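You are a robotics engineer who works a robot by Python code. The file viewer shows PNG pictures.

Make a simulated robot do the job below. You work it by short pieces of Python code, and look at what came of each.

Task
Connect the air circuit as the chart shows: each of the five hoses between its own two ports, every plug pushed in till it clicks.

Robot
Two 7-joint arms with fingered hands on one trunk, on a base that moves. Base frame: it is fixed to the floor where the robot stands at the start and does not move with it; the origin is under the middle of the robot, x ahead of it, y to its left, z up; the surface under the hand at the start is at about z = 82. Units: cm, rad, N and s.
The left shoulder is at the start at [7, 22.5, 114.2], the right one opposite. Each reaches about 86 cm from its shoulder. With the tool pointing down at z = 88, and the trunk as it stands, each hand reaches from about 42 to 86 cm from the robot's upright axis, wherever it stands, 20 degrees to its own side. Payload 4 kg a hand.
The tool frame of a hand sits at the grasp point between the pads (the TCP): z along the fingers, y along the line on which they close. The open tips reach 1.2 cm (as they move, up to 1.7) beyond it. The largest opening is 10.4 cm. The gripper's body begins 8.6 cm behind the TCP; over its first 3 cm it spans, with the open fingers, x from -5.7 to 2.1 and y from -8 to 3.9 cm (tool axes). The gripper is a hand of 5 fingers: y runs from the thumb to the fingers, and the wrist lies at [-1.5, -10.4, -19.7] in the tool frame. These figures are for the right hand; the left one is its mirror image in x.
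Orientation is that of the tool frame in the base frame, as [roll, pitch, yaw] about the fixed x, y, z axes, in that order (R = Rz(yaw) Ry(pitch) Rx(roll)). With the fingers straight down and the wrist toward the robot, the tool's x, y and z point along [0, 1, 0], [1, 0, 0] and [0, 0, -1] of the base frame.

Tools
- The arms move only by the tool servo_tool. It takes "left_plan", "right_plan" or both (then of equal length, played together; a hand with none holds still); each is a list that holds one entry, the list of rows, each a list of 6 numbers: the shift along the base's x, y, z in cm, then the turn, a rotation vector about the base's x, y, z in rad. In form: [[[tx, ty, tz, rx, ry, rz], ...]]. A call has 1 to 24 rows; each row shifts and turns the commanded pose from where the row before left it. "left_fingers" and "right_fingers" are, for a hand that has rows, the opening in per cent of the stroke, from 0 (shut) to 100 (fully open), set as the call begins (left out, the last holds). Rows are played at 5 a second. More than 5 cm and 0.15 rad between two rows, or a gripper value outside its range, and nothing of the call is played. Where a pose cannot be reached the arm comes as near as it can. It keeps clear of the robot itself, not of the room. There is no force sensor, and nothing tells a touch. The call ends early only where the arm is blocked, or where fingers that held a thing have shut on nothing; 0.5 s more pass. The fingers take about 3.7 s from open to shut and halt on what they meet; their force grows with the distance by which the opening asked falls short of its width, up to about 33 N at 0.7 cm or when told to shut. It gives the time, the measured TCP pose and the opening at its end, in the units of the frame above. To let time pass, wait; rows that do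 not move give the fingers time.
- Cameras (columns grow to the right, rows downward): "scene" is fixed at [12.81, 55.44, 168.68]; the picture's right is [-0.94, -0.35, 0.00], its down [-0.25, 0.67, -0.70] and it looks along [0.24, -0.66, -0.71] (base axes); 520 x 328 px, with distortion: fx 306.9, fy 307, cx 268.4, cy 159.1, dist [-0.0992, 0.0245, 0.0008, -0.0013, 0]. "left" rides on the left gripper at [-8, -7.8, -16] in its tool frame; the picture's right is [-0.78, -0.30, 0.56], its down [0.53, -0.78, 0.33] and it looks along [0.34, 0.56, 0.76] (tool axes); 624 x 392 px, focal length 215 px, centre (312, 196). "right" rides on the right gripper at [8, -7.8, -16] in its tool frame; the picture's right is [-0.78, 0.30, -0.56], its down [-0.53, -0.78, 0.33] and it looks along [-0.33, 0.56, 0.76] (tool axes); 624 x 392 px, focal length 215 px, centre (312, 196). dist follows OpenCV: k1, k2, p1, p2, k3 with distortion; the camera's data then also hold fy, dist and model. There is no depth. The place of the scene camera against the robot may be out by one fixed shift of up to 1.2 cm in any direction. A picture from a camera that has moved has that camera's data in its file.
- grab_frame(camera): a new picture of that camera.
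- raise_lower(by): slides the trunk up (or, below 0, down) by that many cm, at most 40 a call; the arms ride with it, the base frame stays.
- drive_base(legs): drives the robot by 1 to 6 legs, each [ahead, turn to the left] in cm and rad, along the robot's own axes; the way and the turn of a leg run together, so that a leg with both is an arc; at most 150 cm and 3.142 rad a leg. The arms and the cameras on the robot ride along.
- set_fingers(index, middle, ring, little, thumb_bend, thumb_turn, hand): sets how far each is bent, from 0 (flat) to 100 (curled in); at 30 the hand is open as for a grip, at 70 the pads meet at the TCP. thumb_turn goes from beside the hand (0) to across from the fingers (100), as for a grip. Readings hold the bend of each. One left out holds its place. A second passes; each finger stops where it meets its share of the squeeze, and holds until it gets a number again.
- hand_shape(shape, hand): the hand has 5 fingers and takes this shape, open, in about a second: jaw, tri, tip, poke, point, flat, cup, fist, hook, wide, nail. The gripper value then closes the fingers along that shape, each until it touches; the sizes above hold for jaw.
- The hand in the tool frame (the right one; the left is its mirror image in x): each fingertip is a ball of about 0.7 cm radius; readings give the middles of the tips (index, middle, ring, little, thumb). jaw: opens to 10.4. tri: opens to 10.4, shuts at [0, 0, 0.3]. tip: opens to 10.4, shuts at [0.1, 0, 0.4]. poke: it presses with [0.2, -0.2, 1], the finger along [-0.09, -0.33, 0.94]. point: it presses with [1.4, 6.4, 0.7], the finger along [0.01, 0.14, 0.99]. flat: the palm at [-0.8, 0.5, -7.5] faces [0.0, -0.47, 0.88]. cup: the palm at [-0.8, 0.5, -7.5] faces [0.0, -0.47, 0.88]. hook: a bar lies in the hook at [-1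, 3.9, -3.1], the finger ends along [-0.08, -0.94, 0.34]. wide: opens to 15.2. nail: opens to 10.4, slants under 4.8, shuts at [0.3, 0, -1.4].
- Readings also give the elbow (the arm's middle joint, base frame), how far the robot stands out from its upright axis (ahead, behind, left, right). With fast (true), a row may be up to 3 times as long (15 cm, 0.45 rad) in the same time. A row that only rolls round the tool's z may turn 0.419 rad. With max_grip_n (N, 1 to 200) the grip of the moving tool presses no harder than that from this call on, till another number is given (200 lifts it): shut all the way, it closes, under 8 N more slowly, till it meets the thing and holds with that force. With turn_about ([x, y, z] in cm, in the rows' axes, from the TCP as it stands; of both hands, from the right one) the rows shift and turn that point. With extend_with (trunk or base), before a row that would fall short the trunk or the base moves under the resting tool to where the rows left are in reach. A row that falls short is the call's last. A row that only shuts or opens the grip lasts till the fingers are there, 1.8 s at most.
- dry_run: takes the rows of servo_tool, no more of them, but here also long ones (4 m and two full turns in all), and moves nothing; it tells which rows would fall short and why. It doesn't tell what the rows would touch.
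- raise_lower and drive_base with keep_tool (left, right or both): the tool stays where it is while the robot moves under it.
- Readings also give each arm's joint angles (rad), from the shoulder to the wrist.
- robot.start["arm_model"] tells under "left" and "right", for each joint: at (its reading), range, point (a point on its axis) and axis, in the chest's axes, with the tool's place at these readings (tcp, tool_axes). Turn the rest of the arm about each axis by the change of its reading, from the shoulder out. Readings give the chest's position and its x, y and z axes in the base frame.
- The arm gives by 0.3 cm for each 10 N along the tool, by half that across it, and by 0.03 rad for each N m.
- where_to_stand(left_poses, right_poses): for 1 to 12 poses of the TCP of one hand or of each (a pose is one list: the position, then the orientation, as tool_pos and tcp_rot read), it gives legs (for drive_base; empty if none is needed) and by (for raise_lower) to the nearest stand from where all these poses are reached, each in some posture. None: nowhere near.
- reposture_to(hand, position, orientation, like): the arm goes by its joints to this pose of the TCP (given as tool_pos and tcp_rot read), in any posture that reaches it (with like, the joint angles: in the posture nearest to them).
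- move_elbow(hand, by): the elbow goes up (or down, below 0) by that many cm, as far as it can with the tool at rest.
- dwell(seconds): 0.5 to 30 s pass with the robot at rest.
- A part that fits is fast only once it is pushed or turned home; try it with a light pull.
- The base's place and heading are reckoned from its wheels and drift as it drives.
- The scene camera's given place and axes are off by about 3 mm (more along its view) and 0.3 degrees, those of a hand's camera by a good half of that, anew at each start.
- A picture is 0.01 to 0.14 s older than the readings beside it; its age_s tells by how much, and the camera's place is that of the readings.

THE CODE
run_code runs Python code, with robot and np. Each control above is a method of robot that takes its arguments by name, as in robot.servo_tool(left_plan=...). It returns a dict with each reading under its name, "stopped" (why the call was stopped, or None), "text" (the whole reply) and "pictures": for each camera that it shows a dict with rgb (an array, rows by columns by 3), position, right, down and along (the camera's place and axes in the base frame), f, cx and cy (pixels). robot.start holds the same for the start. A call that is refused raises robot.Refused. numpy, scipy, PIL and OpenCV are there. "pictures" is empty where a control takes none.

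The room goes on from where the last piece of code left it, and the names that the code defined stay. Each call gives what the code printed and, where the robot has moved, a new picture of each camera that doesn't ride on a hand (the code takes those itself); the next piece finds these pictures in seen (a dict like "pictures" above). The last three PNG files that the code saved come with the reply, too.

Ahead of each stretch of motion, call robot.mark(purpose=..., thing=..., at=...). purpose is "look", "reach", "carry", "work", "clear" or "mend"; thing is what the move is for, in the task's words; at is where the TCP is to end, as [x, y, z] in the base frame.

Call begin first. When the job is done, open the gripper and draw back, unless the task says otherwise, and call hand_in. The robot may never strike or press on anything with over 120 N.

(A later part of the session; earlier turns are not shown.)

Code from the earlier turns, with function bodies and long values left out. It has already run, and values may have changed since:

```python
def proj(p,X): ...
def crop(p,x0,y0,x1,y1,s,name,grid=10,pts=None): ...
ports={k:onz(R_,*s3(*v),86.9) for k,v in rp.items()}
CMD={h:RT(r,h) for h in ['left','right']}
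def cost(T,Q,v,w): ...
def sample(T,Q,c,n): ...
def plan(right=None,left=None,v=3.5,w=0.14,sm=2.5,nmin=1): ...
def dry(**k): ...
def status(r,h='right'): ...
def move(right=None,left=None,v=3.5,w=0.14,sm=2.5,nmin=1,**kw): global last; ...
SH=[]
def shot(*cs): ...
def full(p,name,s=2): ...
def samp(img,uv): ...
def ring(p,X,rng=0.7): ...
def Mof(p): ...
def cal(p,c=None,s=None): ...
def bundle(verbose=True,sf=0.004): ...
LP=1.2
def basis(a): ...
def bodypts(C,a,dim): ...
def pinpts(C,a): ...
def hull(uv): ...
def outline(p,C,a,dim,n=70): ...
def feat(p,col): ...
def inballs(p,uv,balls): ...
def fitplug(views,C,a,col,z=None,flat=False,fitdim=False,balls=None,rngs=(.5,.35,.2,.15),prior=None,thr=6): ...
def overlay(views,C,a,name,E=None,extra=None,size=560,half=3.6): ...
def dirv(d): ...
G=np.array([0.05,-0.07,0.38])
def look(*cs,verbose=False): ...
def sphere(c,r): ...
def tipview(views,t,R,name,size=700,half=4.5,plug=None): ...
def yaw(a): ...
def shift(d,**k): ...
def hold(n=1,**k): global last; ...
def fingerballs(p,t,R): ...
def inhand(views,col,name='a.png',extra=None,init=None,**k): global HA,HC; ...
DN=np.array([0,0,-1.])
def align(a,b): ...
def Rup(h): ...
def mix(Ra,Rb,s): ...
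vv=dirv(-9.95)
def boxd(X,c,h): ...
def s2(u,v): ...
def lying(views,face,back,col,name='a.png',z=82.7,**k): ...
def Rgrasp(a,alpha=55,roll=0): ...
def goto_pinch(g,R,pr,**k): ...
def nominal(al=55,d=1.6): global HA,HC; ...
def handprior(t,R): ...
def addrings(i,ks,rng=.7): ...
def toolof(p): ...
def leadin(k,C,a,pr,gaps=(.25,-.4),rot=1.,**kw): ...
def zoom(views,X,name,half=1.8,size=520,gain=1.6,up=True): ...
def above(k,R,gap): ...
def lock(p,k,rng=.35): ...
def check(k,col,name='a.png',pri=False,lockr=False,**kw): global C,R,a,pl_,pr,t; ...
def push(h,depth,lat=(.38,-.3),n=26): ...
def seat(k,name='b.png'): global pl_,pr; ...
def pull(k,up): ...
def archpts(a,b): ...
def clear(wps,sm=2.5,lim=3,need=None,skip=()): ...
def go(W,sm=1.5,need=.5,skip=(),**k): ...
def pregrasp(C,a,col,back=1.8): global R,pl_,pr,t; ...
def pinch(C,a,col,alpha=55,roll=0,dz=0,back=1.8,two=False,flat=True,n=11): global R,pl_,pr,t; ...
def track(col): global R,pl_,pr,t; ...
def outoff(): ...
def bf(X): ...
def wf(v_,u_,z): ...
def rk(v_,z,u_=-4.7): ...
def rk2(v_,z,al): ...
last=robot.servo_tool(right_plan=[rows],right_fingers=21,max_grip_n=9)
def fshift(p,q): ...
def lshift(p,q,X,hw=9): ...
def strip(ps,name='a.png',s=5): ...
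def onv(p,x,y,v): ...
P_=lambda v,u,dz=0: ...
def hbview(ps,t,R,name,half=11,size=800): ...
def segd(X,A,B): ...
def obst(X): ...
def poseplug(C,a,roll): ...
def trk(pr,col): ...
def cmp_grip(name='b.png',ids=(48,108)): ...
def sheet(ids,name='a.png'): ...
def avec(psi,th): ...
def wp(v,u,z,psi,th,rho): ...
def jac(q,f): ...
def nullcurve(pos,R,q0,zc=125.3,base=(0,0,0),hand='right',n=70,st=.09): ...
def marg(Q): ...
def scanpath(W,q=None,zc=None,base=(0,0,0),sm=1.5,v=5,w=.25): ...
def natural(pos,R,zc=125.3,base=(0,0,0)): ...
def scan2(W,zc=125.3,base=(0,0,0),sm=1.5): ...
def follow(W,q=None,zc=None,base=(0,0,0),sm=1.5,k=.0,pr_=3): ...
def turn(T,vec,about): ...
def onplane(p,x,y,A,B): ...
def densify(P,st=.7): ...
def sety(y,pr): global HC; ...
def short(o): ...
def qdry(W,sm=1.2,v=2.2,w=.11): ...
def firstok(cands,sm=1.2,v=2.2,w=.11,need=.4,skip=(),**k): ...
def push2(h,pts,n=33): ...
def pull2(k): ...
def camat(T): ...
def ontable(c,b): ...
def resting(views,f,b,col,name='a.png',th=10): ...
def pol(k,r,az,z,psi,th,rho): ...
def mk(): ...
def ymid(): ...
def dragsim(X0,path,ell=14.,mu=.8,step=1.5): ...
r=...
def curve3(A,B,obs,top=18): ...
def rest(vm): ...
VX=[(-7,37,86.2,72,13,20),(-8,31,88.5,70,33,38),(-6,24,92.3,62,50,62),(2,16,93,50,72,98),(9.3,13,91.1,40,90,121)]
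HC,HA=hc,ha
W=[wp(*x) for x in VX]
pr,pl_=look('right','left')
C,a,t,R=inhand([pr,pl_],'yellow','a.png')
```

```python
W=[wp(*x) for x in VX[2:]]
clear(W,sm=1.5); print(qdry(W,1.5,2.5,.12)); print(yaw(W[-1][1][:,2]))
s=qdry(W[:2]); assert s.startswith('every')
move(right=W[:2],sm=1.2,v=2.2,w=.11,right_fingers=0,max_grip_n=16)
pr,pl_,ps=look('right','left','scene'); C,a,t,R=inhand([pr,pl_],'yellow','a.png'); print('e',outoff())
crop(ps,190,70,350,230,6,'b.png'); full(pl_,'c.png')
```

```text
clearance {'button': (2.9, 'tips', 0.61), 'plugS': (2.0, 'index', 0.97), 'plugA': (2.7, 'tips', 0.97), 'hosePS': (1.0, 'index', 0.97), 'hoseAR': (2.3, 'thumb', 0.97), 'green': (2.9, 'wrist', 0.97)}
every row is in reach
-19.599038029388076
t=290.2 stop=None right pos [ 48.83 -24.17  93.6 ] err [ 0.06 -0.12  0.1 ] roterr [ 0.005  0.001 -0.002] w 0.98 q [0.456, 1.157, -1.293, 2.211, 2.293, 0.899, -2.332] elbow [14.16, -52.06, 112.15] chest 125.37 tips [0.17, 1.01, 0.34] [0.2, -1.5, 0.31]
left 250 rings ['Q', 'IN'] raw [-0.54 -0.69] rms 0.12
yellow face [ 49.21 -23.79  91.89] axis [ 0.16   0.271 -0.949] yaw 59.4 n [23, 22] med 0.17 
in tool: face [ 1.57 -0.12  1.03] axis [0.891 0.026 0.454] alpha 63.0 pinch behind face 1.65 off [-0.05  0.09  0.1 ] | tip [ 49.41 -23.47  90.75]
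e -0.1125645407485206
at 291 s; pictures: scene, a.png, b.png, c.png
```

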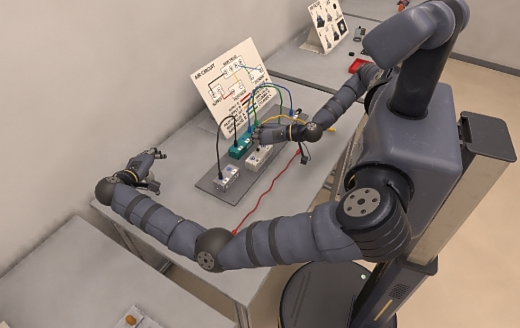

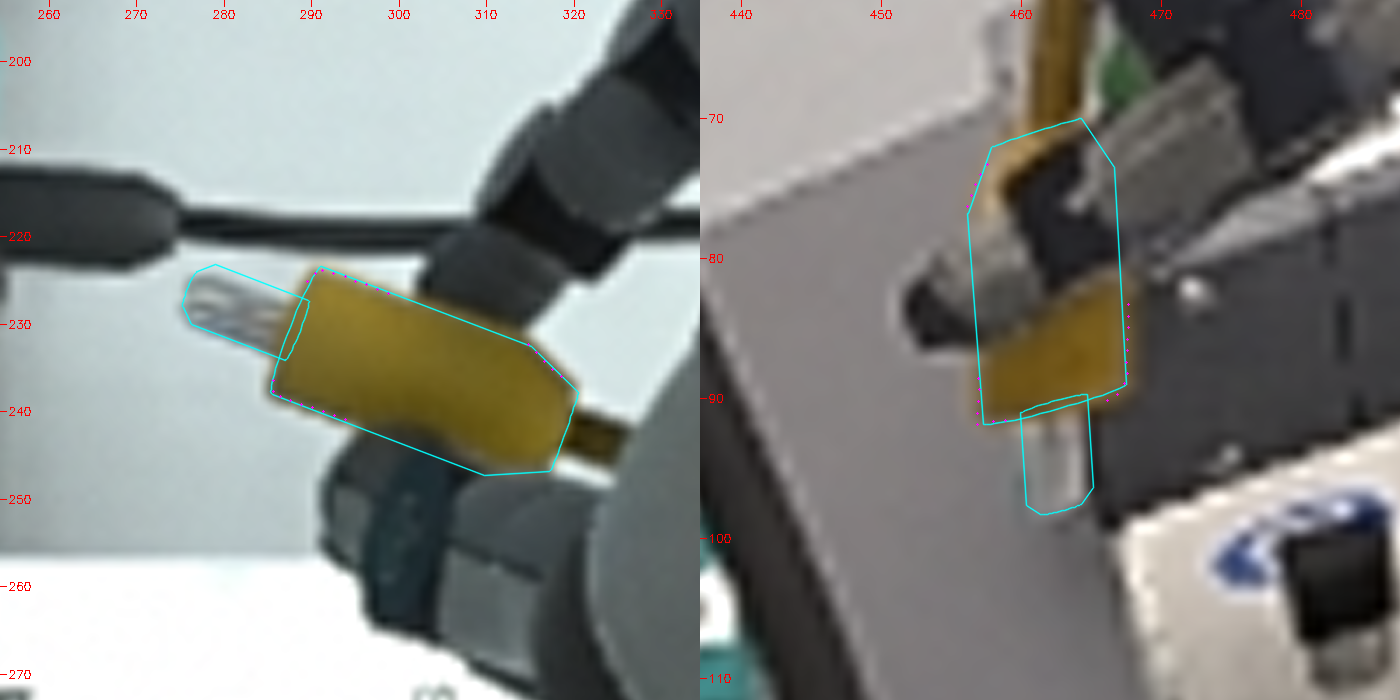

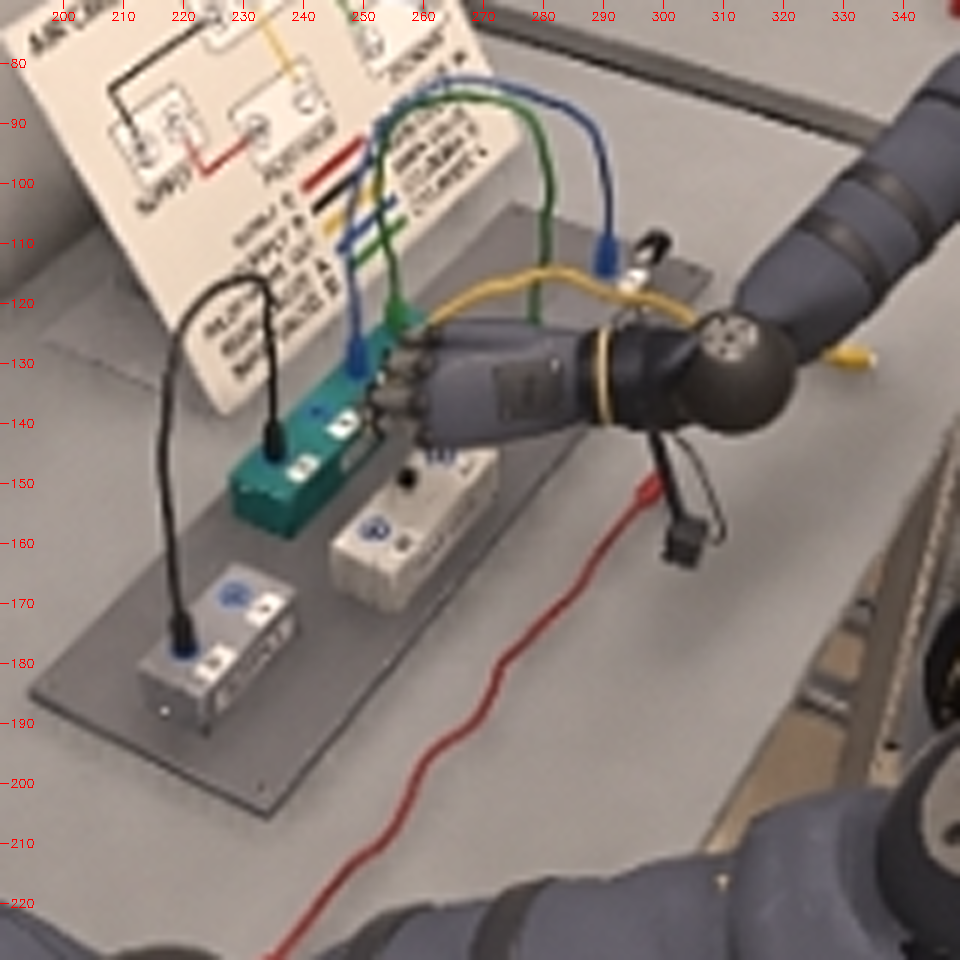

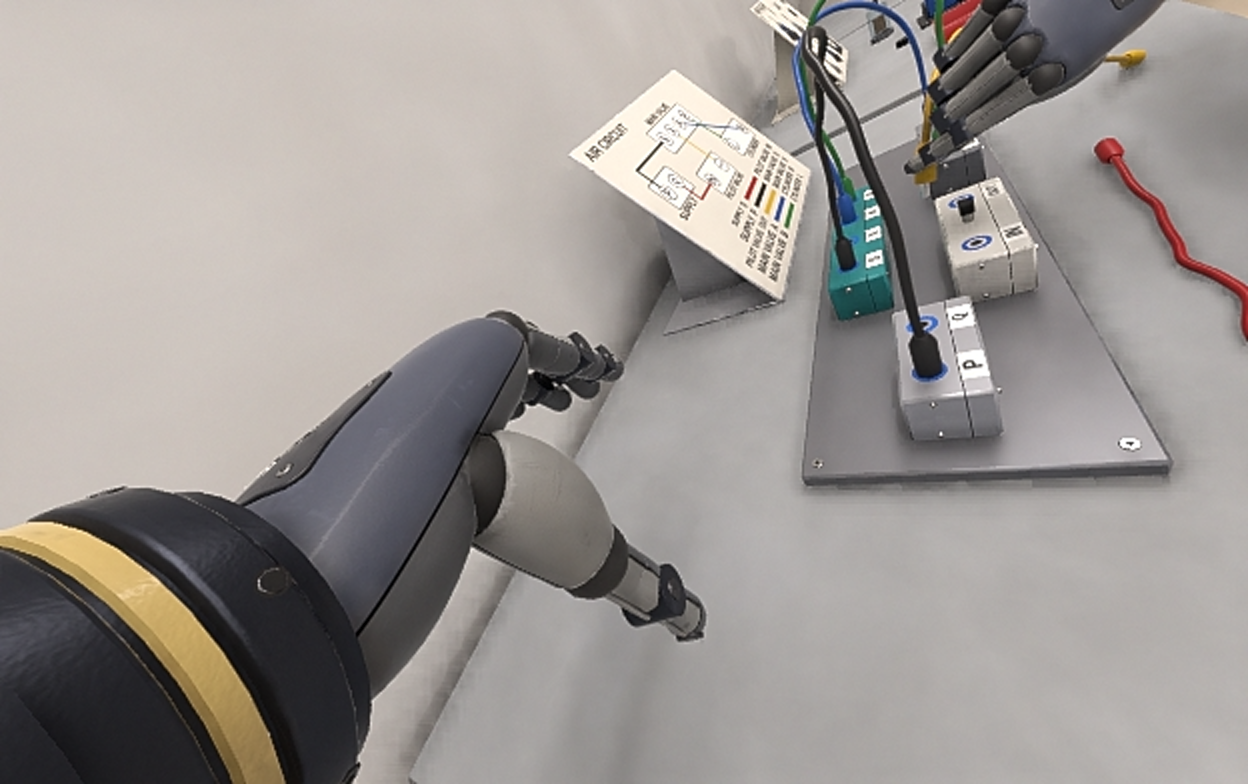

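```python
W=[wp(6.8,13.6,91.9,43,85,114),wp(9.3,13,90.85,40,90,121)]
clear(W,sm=1.); s=qdry(W,1.); print(s,yaw(W[-1][1][:,2])); assert s.startswith('every')
move(right=W,sm=1.,v=2.,w=.11)
check('X','yellow',lockr=True,pri=True); print('e',outoff())
```

```text
clearance {'plugS': (1.7, 'index', 0.91), 'plugA': (2.6, 'tips', 0.91), 'hosePS': (1.2, 'index', 0.91), 'hoseAR': (2.5, 'thumb', 0.91)}
every row is in reach -19.747510502024323
t=292.3 stop=None right pos [ 55.54 -28.05  91.38] err [0.14 0.08 0.16] roterr [0.006 0.003 0.004] w 0.9 q [0.806, 1.201, -1.459, 1.976, 2.634, 0.468, -2.665] elbow [16.97, -52.39, 115.8] chest 125.24 tips [0.1, 0.89, 0.43] [0.2, -1.5, 0.31]
left 253 rings ['Q', 'IN'] raw [-0.61 -0.64] rms 0.14
lock right X score 15 shift [0.01 0.02 0.06]
yellow face [ 55.56 -28.26  89.42] axis [-0.17  -0.05  -0.984] yaw -163.5 n [26, 8] med 0.13 
in tool: face [ 1.7  -0.2   1.06] axis [ 0.942 -0.083  0.325] alpha 71.0 pinch behind face 1.79 off [ 0.03 -0.02 -0.1 ] | tip [ 55.35 -28.32  88.24]
>> tip-port [-0.2   0.01  0.91] face gap 2.09 tilt [-9.7 -2.9] tool-cmd [0.09 0.16 0.2 ]
e 0.10111484396044886
at 293 s; pictures: scene, a.png, b.png
```

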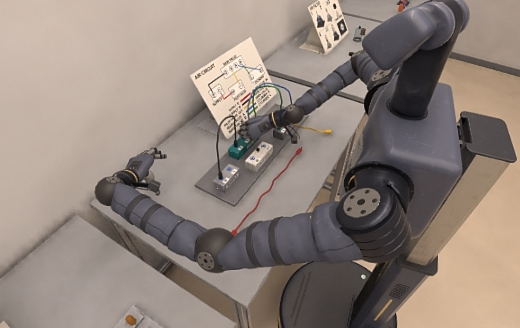

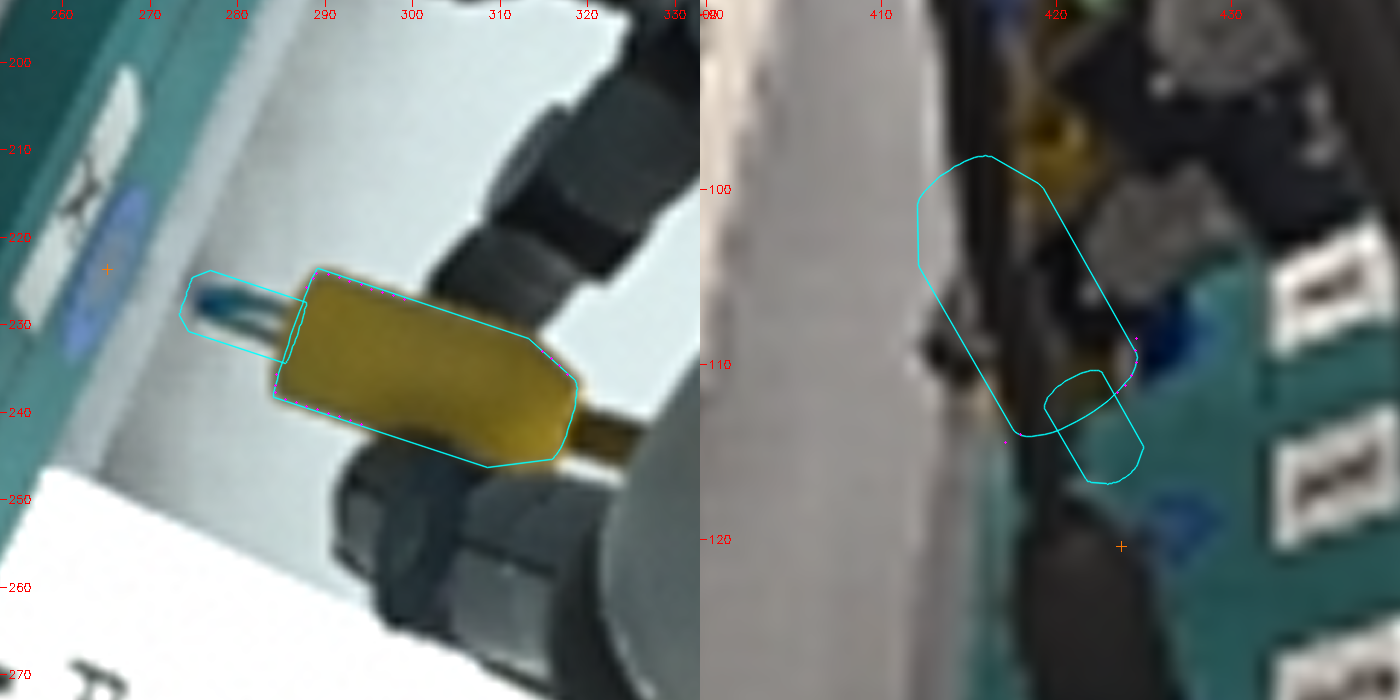

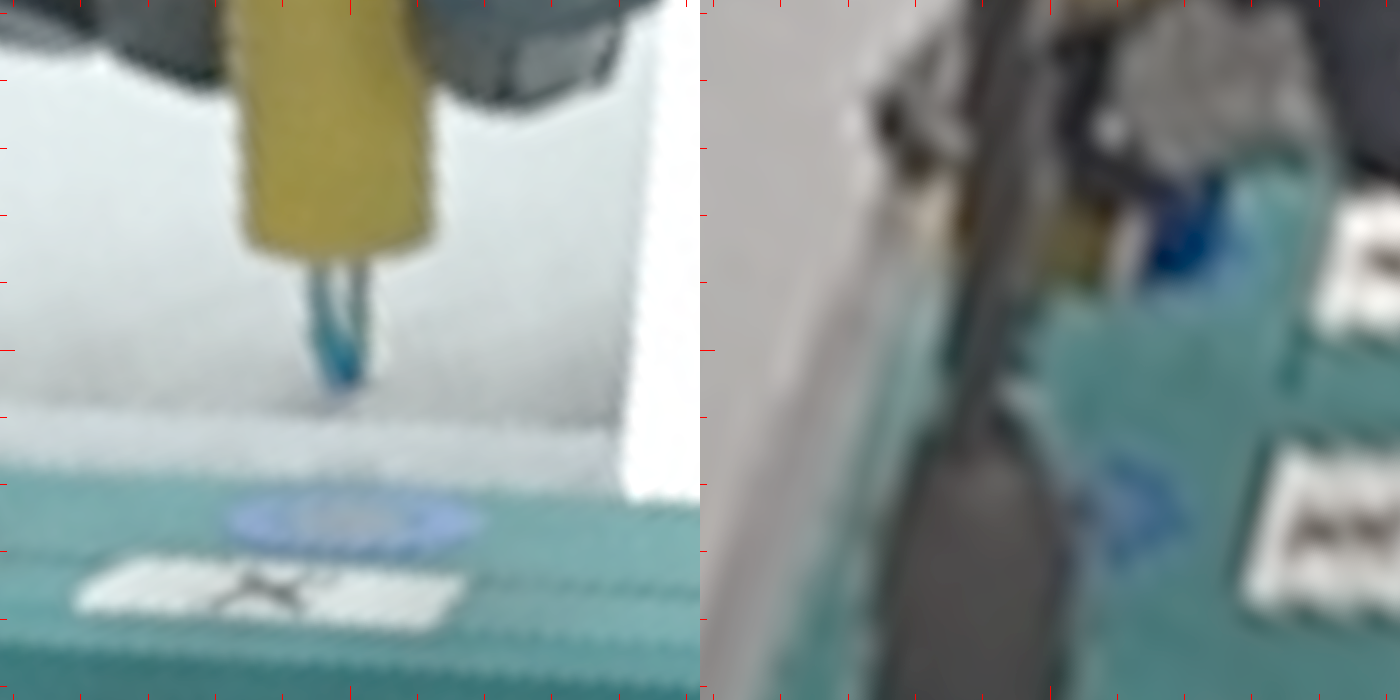

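```python
def onefit(pr,col,y,ay,hc,ha):
    global HC,HA
    t_,R_=toolof(pr)
    pri=lambda c,b:np.array([((R_.T@(c-1.5*b-t_))[1]-y)/.005]*4+[((R_.T@b)[1]-ay)/.005]*4)
    c,b,E=fitplug([pr],t_+R_@hc,R_@ha,col,balls=[fingerballs(pr,t_,R_)],prior=pri)
    HC=R_.T@(c-t_);HA=R_.T@b; print('HC',HC,'alpha',np.degrees(np.arctan2(HA[0],HA[2])).round(1),'e',round(outoff(),2),'behind',round((HC-G)@HA,2)); return c,b
for y in (-.1,-.3,-.2):
    C,a=onefit(pr,'yellow',y,.02,np.array([1.6,-.12,1.05]),np.array([.891,.026,.454])); print(y,'tip-port',C+LP*a-ports['X'],'tilt',np.degrees(a[:2]))
overlay([pr,pl_],C,a,'a.png',extra=ports['X'],size=700)
```

```text
yellow face [ 55.88 -28.22  89.44] axis [ 0.059 -0.02  -0.998] yaw -18.9 n [24] med 0.08 
HC [ 1.547 -0.07   1.305] alpha 59.1 e 0.02 behind 1.76
-0.1 tip-port [0.389 0.077 0.915] tilt [ 3.381 -1.157]
yellow face [ 55.36 -28.26  89.5 ] axis [ 0.018 -0.006 -1.   ] yaw -18.8 n [23] med 0.13 
HC [ 1.721 -0.269  0.855] alpha 61.5 e -0.38 behind 1.69
-0.3 tip-port [-0.178  0.061  0.969] tilt [ 1.047 -0.357]
yellow face [ 55.62 -28.24  89.47] axis [ 0.04  -0.014 -0.999] yaw -18.9 n [23] med 0.18 
HC [ 1.627 -0.17   1.081] alpha 60.2 e -0.17 behind 1.71
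-0.2 tip-port [0.112 0.067 0.948] tilt [ 2.299 -0.787]
at 293 s; pictures: a.png
```

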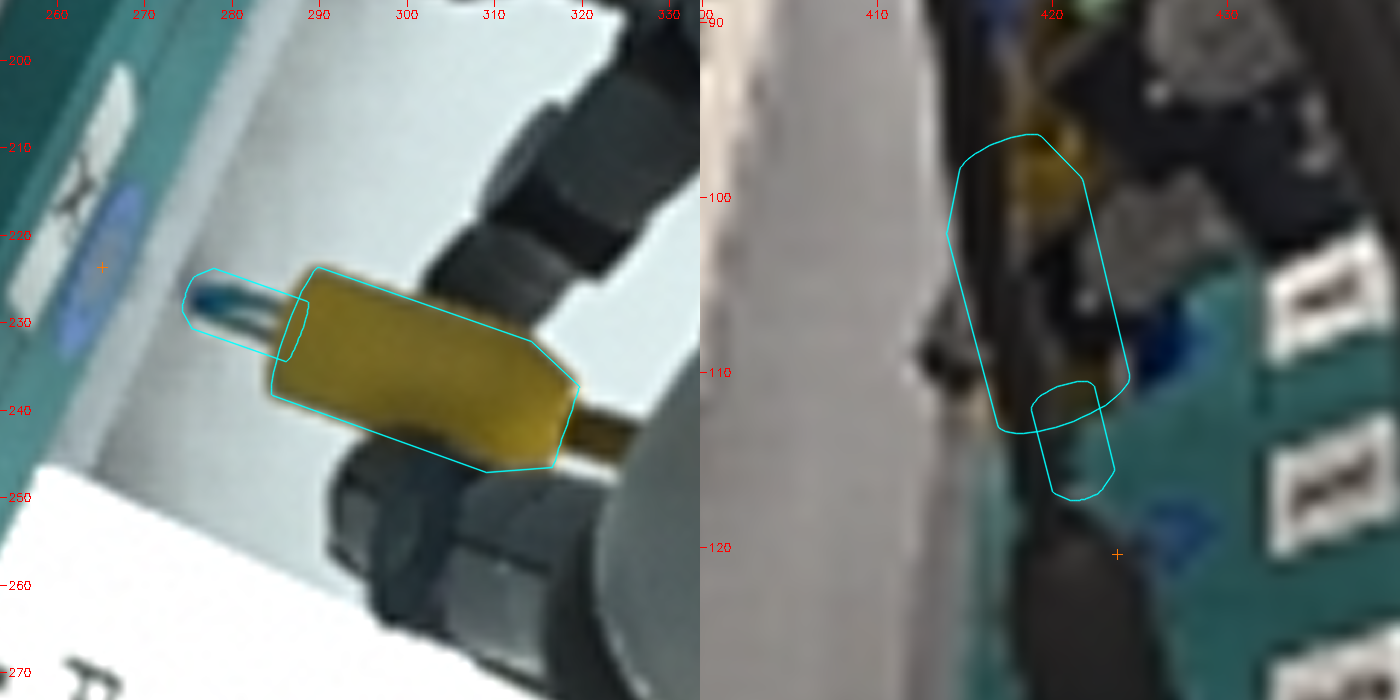

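```python
C,a=onefit(pr,'yellow',-.165,.02,np.array([1.6,-.12,1.05]),np.array([.891,.026,.454])); print('tip-port',C+LP*a-ports['X'],'tilt',np.degrees(a[:2]))
robot.mark(purpose='work',thing='yellow plug into port X',at=(CMD['right'][0]-[0,0,2.2]).round(1).tolist())
leadin('X',C,a,pr,gaps=(.2,-.5),rot=.6)
pr,pl_=look('right','left'); pr=lock(pr,'X')
C,a=onefit(pr,'yellow',-.165,.02,HC,HA); print('tip-port',C+LP*a-ports['X'],'tilt',np.degrees(a[:2]),'gap',C[2]-87.33,toolof(pr)[0]-CMD['right'][0])
overlay([pr,pl_],C,a,'a.png',extra=ports['X'],size=700); zoom([pr,pl_],ports['X']+[0,0,1.3],'b.png',2.6,700)
```

```text
yellow face [ 55.72 -28.24  89.46] axis [ 0.053 -0.018 -0.998] yaw -18.8 n [24] med 0.15 
HC [ 1.597 -0.134  1.165] alpha 59.4 e -0.11 behind 1.73
tip-port [0.223 0.066 0.935] tilt [ 3.065 -1.045]
t=294.4 stop=None right pos [ 55.32 -28.14  90.34] err [0.04 0.09 0.55] roterr [ 0.004 -0.006  0.002] w 0.79 q [0.869, 1.189, -1.555, 1.95, 2.602, 0.466, -2.595] elbow [17.9, -52.3, 116.16] chest 125.31 tips [0.09, 0.97, 0.43] [0.19, -1.43, 0.31]
left 255 rings ['Q', 'IN'] raw [-0.45 -0.79] rms 0.1
lock right X score 9 shift [-0.02 -0.05 -0.1 ]
yellow face [ 55.59 -28.27  88.48] axis [ 0.084 -0.029 -0.996] yaw -19.0 n [22] med 0.08 
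HC [ 1.463 -0.134  1.13 ] alpha 56.2 e -0.16 behind 1.59
tip-port [ 0.131  0.026 -0.042] tilt [ 4.799 -1.649] gap 1.1508925617264367 [0.094 0.222 0.512]
at 295 s; pictures: scene, a.png, b.png
```

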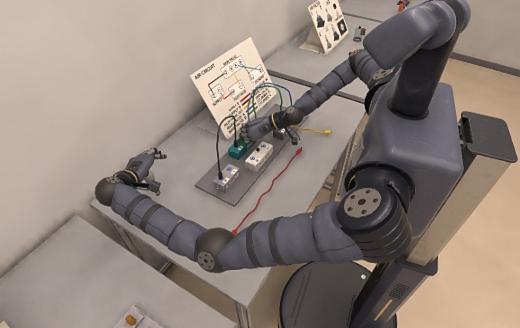

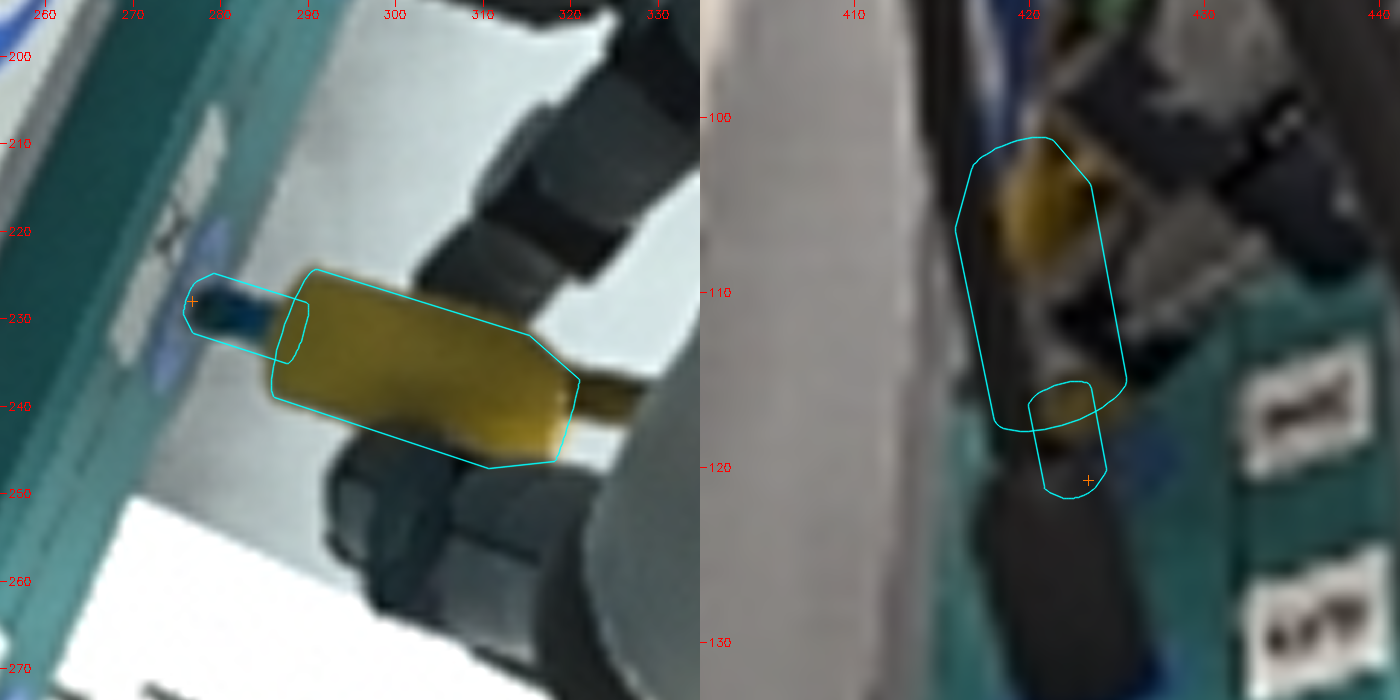

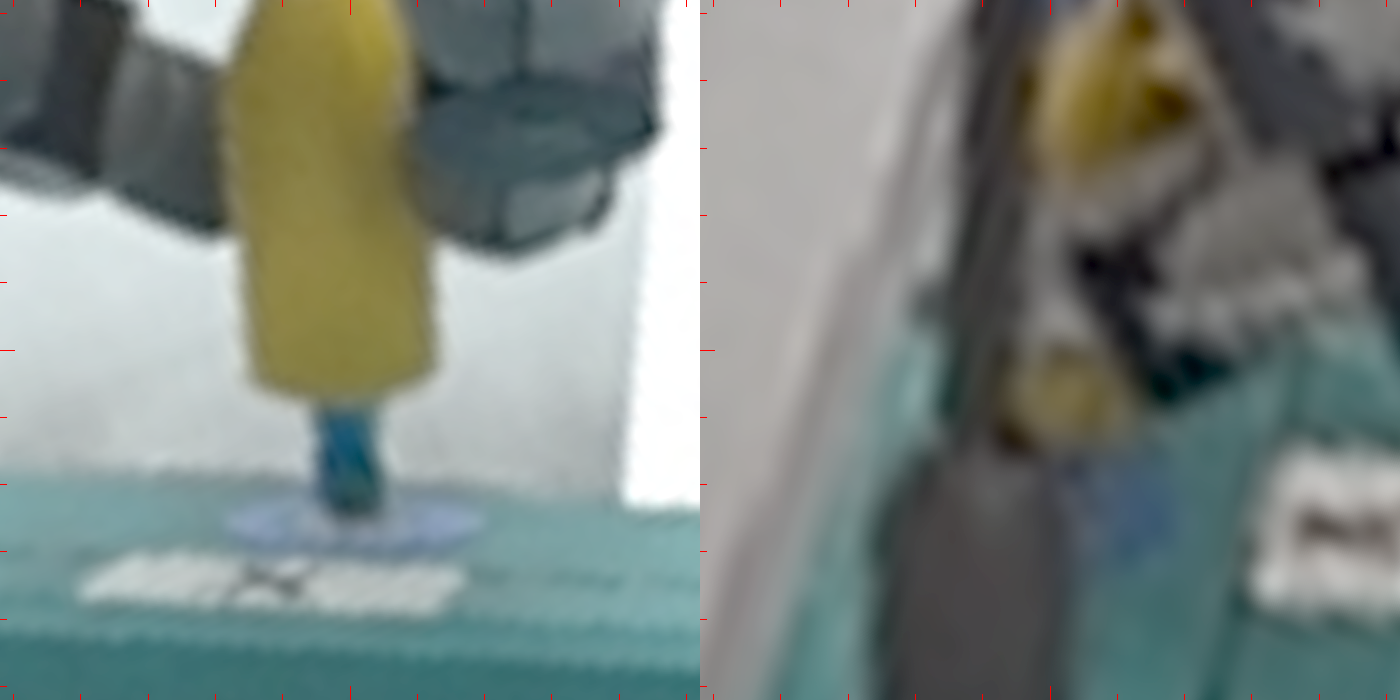

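```python
zoom([cal(SH[252]),pr],ports['X']+[0,0,.6],'a.png',1.4,700,gain=1.2)
zoom([cal(SH[253]),pl_],ports['X']+[0,0,1.8],'b.png',3,700,gain=1.8)
print(bf(pl_['position']),bf(pr['position']),len(SH),[SH[i]['cam'] for i in range(250,len(SH))])
crop(pl_,405,92,440,130,22,'c.png',5,pts=proj(pl_,[ports['X']+[0,0,z]+s*vv for z in (0,1.12,3.47) for s in (-.7,0,.7)]))
```

```text
[  3.11  59.88 110.19] [-10.02   8.33  91.07] 256 ['left', 'scene', 'right', 'left', 'right', 'left']
at 295 s; pictures: a.png, b.png, c.png
```

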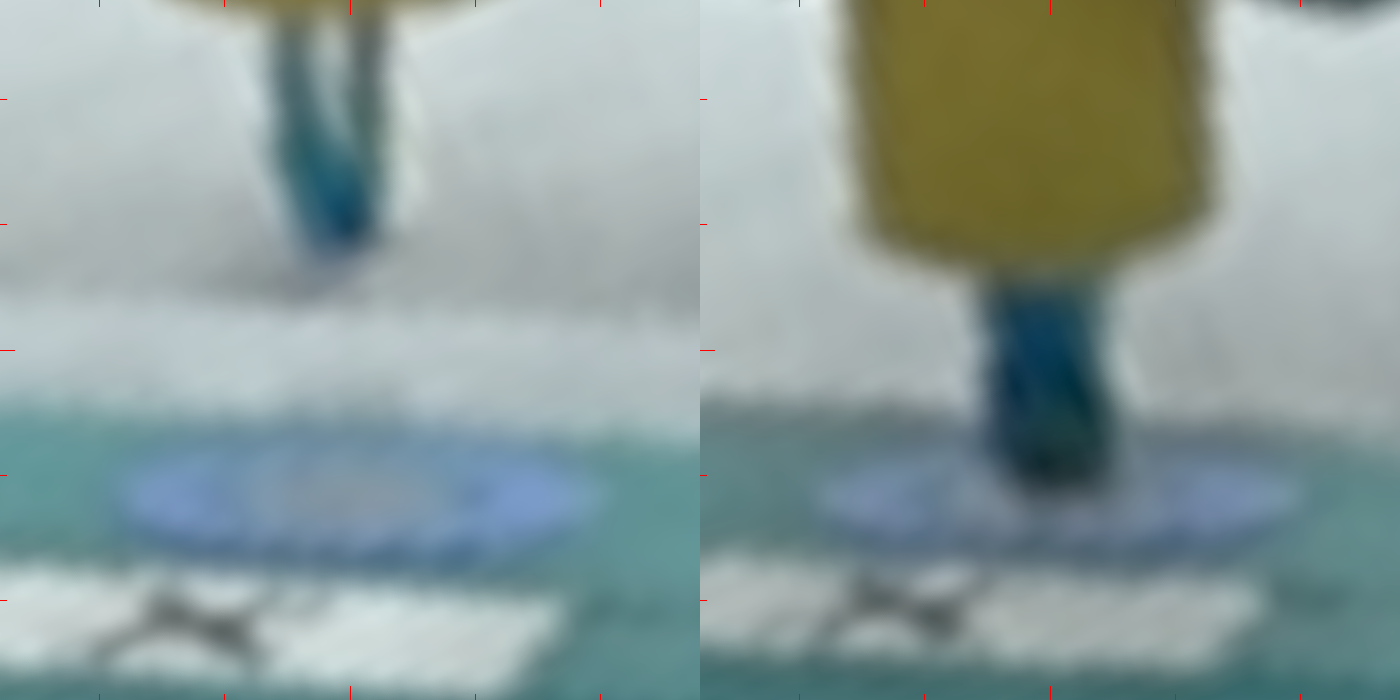

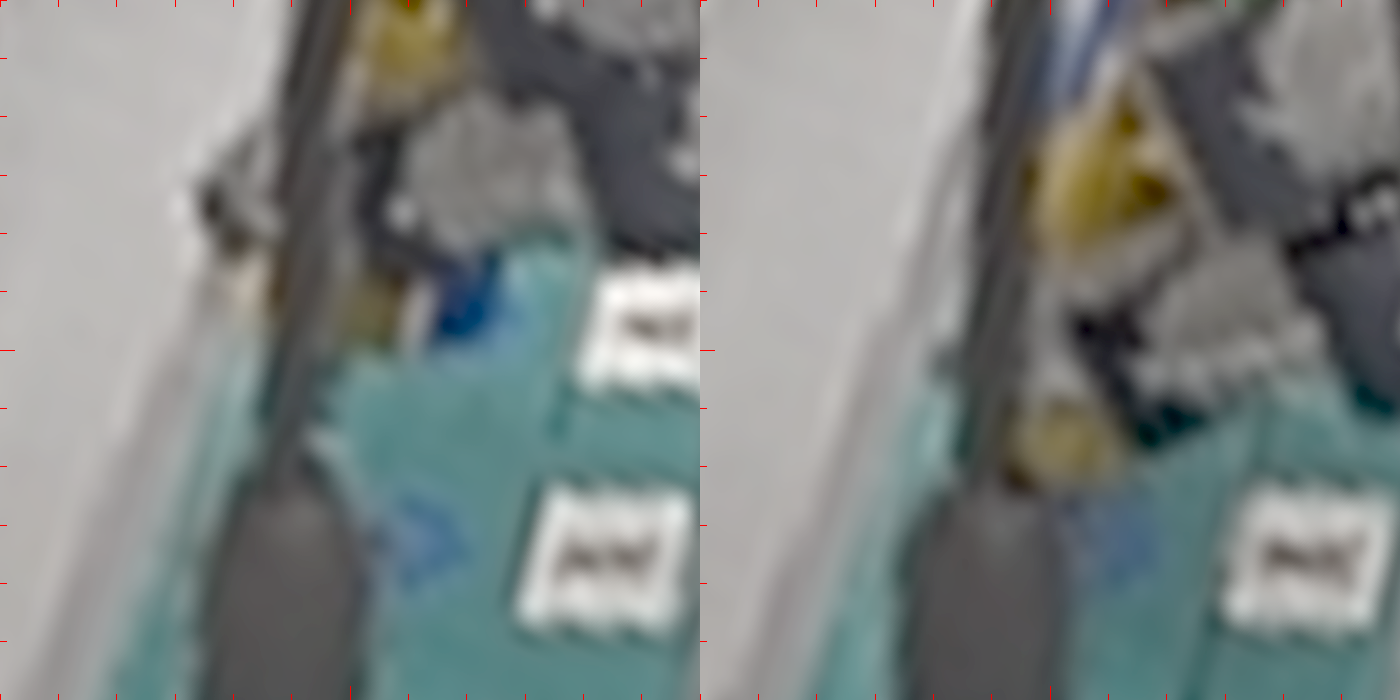

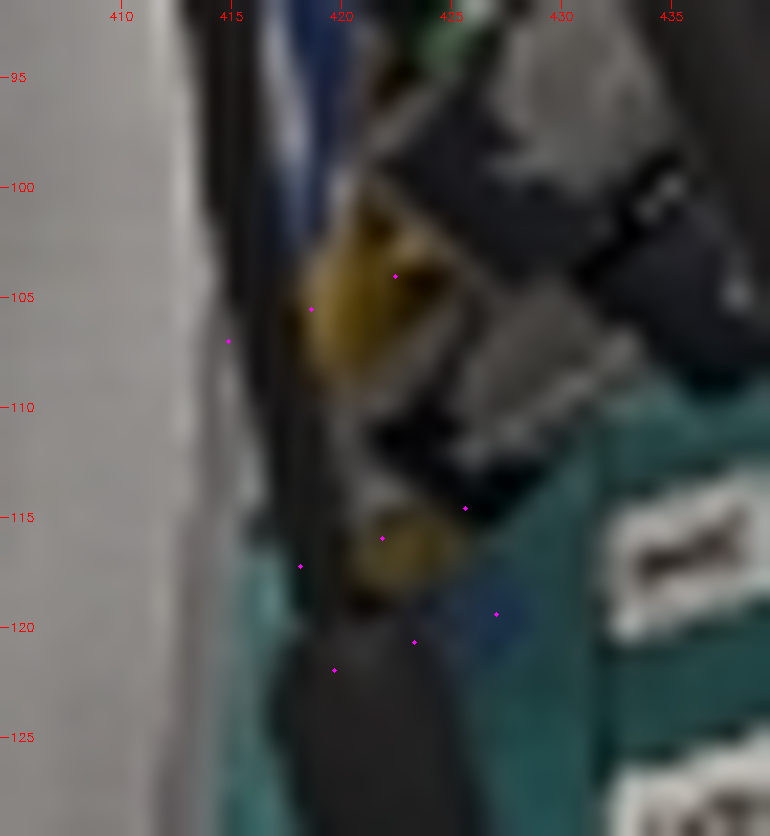

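```python
def sidefit(pr,pl_,k,col,o_face,o_top,C,a):
    """offsets (cm, to the picture's right) of the face and of the body's top, read in the left zoom"""
    global HC,HA
    t_,R_=toolof(pr); d=ports[k]-pl_['position']; r_=np.cross(d,[0,0,1.]); r_/=np.linalg.norm(r_)
    pri=lambda c,b:np.array([((c-ports[k])@r_-o_face)/.02]*4+[((c-2.35*b-ports[k])@r_-o_top)/.02]*4)
    a=a+r_*((o_face-o_top)/2.35-a@r_); C=C+r_*(o_face-(C-ports[k])@r_)
    c,b,E=fitplug([pr],C,a,col,balls=[fingerballs(pr,t_,R_)],prior=pri)
    HC=R_.T@(c-t_);HA=R_.T@b; print('HC',HC,'HA',HA,'alpha',np.degrees(np.arctan2(HA[0],HA[2])).round(1),'e',round(outoff(),2),'behind',round((HC-G)@HA,2),'tip-port',c+LP*b-ports[k],'tilt',np.degrees(b[:2])); return c,b
C,a=sidefit(pr,pl_,'X','yellow',0.,.42,C,a)
overlay([pr,pl_],C,a,'a.png',extra=ports['X'],size=700)
```

```text
yellow face [ 55.56 -28.26  88.53] axis [ 0.179 -0.012 -0.984] yaw -3.8 n [23] med 0.02 
HC [ 1.431 -0.136  1.08 ] HA [0.778 0.067 0.625] alpha 51.2 e -0.32 behind 1.51 tip-port [0.219 0.055 0.024] tilt [10.25  -0.677]
at 295 s; pictures: a.png
```

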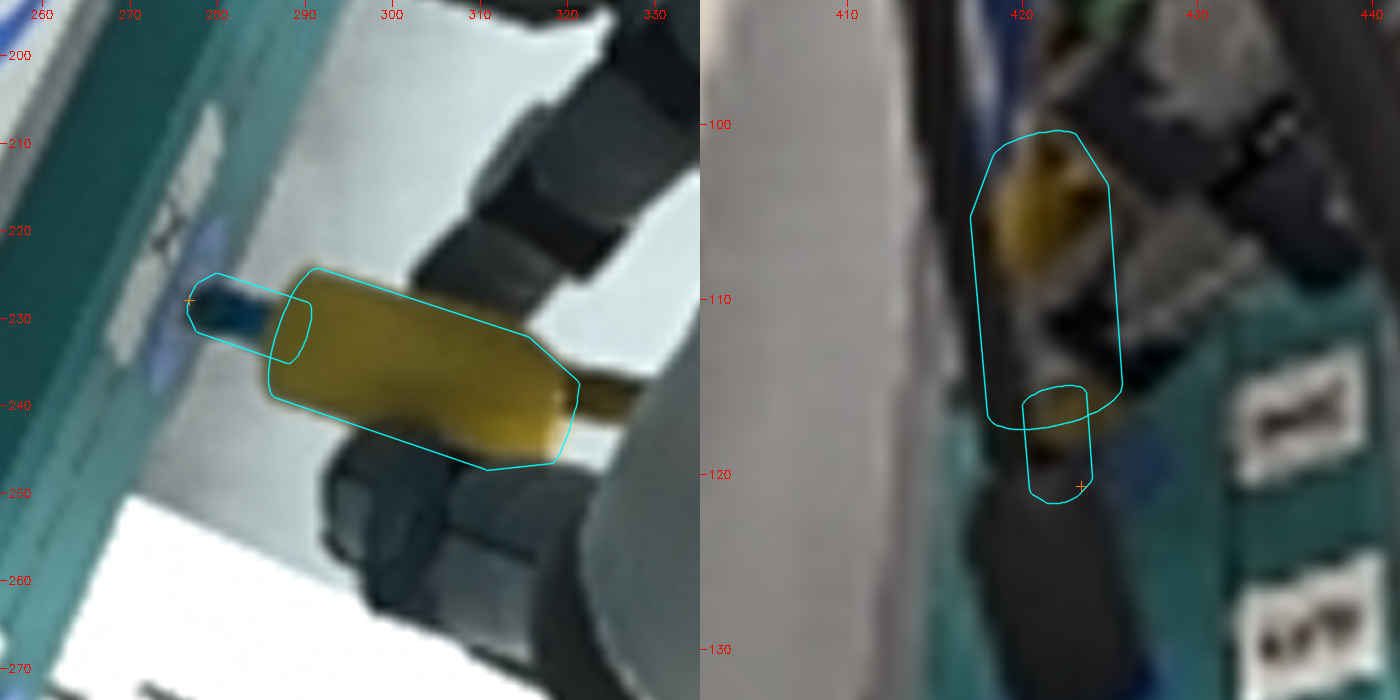

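```python
t,R=toolof(pr); tip=C+a*LP; tc,Rc=CMD['right']; dR=align(a,DN)
W=[(tc+[0,0,.5],Rc),(tc+(ports['X']+[0,0,.62]+dR@(t-tip))-t,dR@Rc)]
clear(W,sm=0); move(right=W,v=.5,w=.06,sm=0)
pr,pl_=look('right','left'); pr=lock(pr,'X')
t,R=toolof(pr); C,a=t+R@HC,R@HA; print('pred tip',C+LP*a-ports['X'])
overlay([pr,pl_],C,a,'a.png',extra=ports['X'],size=700); zoom([pr,pl_],ports['X']+[0,0,1.8],'b.png',3,700,gain=1.8)
```

```text
clearance {'main': (1.7, 'tips', 0.0), 'button': (2.7, 'palm', 0.0), 'plugS': (1.1, 'index', 0.0), 'plugA': (2.2, 'tips', 0.0), 'hosePS': (0.9, 'index', 0.86), 'hoseAR': (2.0, 'thumb', 0.86), 'green': (1.4, 'wrist', 0.86)}
t=297.3 stop=None right pos [ 55.77 -28.35  90.56] err [ 0.17 -0.03  0.14] roterr [-0.     0.001  0.003] w 0.65 q [1.557, 1.115, -2.25, 1.948, 2.864, 0.428, -2.477] elbow [22.87, -51.47, 123.77] chest 125.18 tips [0.07, 1.06, 0.54] [-0.03, -1.44, 0.34]
right 256 rings ['Q', 'X', 'IN', 'OUT'] raw [0.04 0.11] rms 0.13
left 257 rings ['Q', 'IN'] raw [-0.58 -0.58] rms 0.12
lock right X score 22 shift [-0.01  0.03 -0.01]
pred tip [ 0.081 -0.079  0.311]
at 298 s; pictures: scene, a.png, b.png
```

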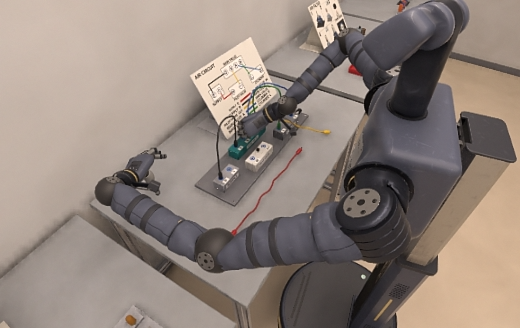

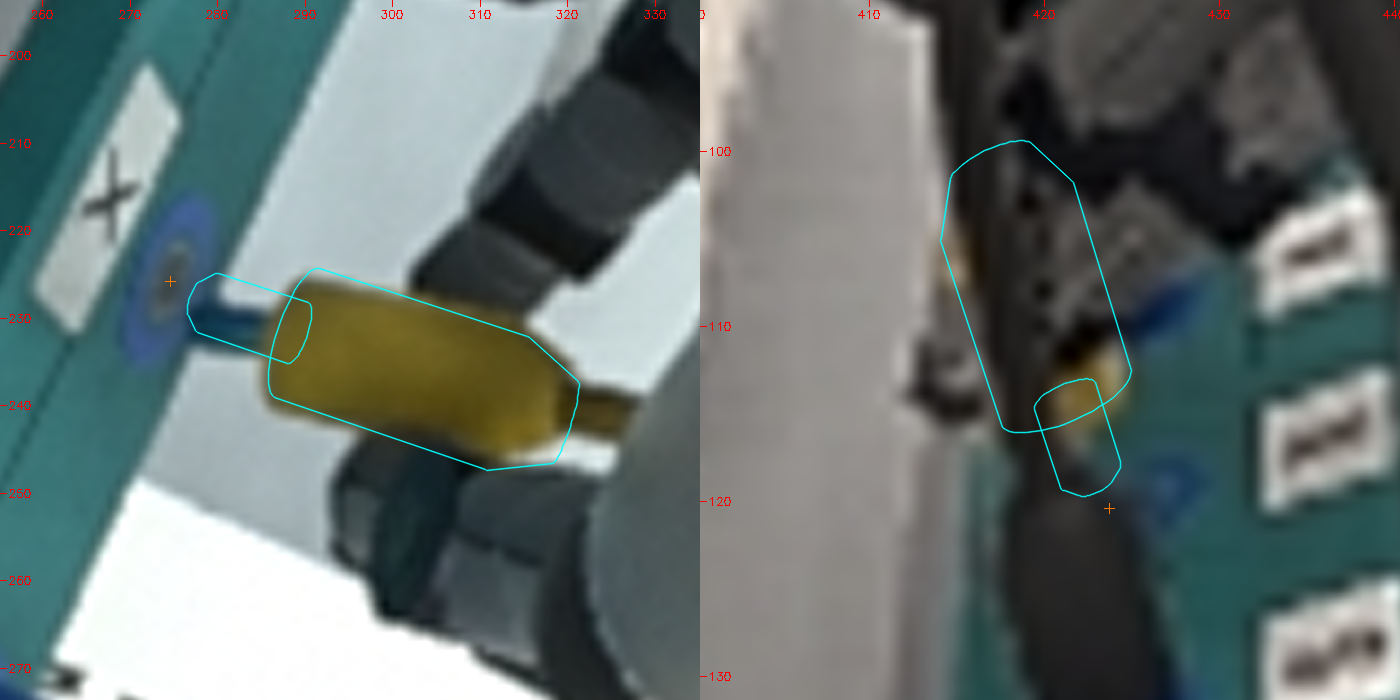

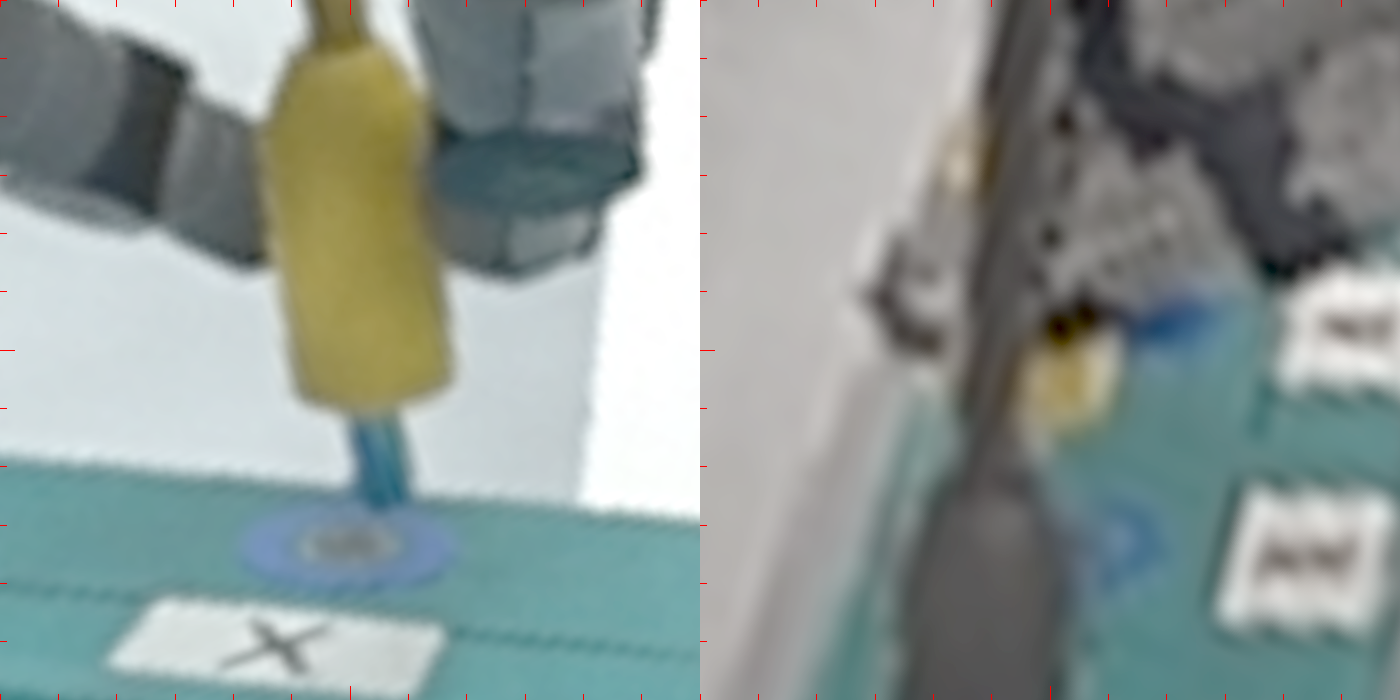

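```python
C,a=sidefit(pr,pl_,'X','yellow',-.1,-.22,C,a)
overlay([pr,pl_],C,a,'a.png',extra=ports['X'],size=700)
ps=look('scene'); crop(ps,190,70,350,230,6,'b.png'); full(pr,'c.png')
```

```text
yellow face [ 55.65 -28.49  88.86] axis [-0.053 -0.051 -0.997] yaw -136.0 n [23] med 0.06 
HC [ 1.401 -0.22   1.097] HA [0.797 0.007 0.604] alpha 52.9 e -0.24 behind 1.51 tip-port [ 0.03  -0.224  0.332] tilt [-3.036 -2.934]
at 300 s; pictures: a.png, b.png, c.png
```

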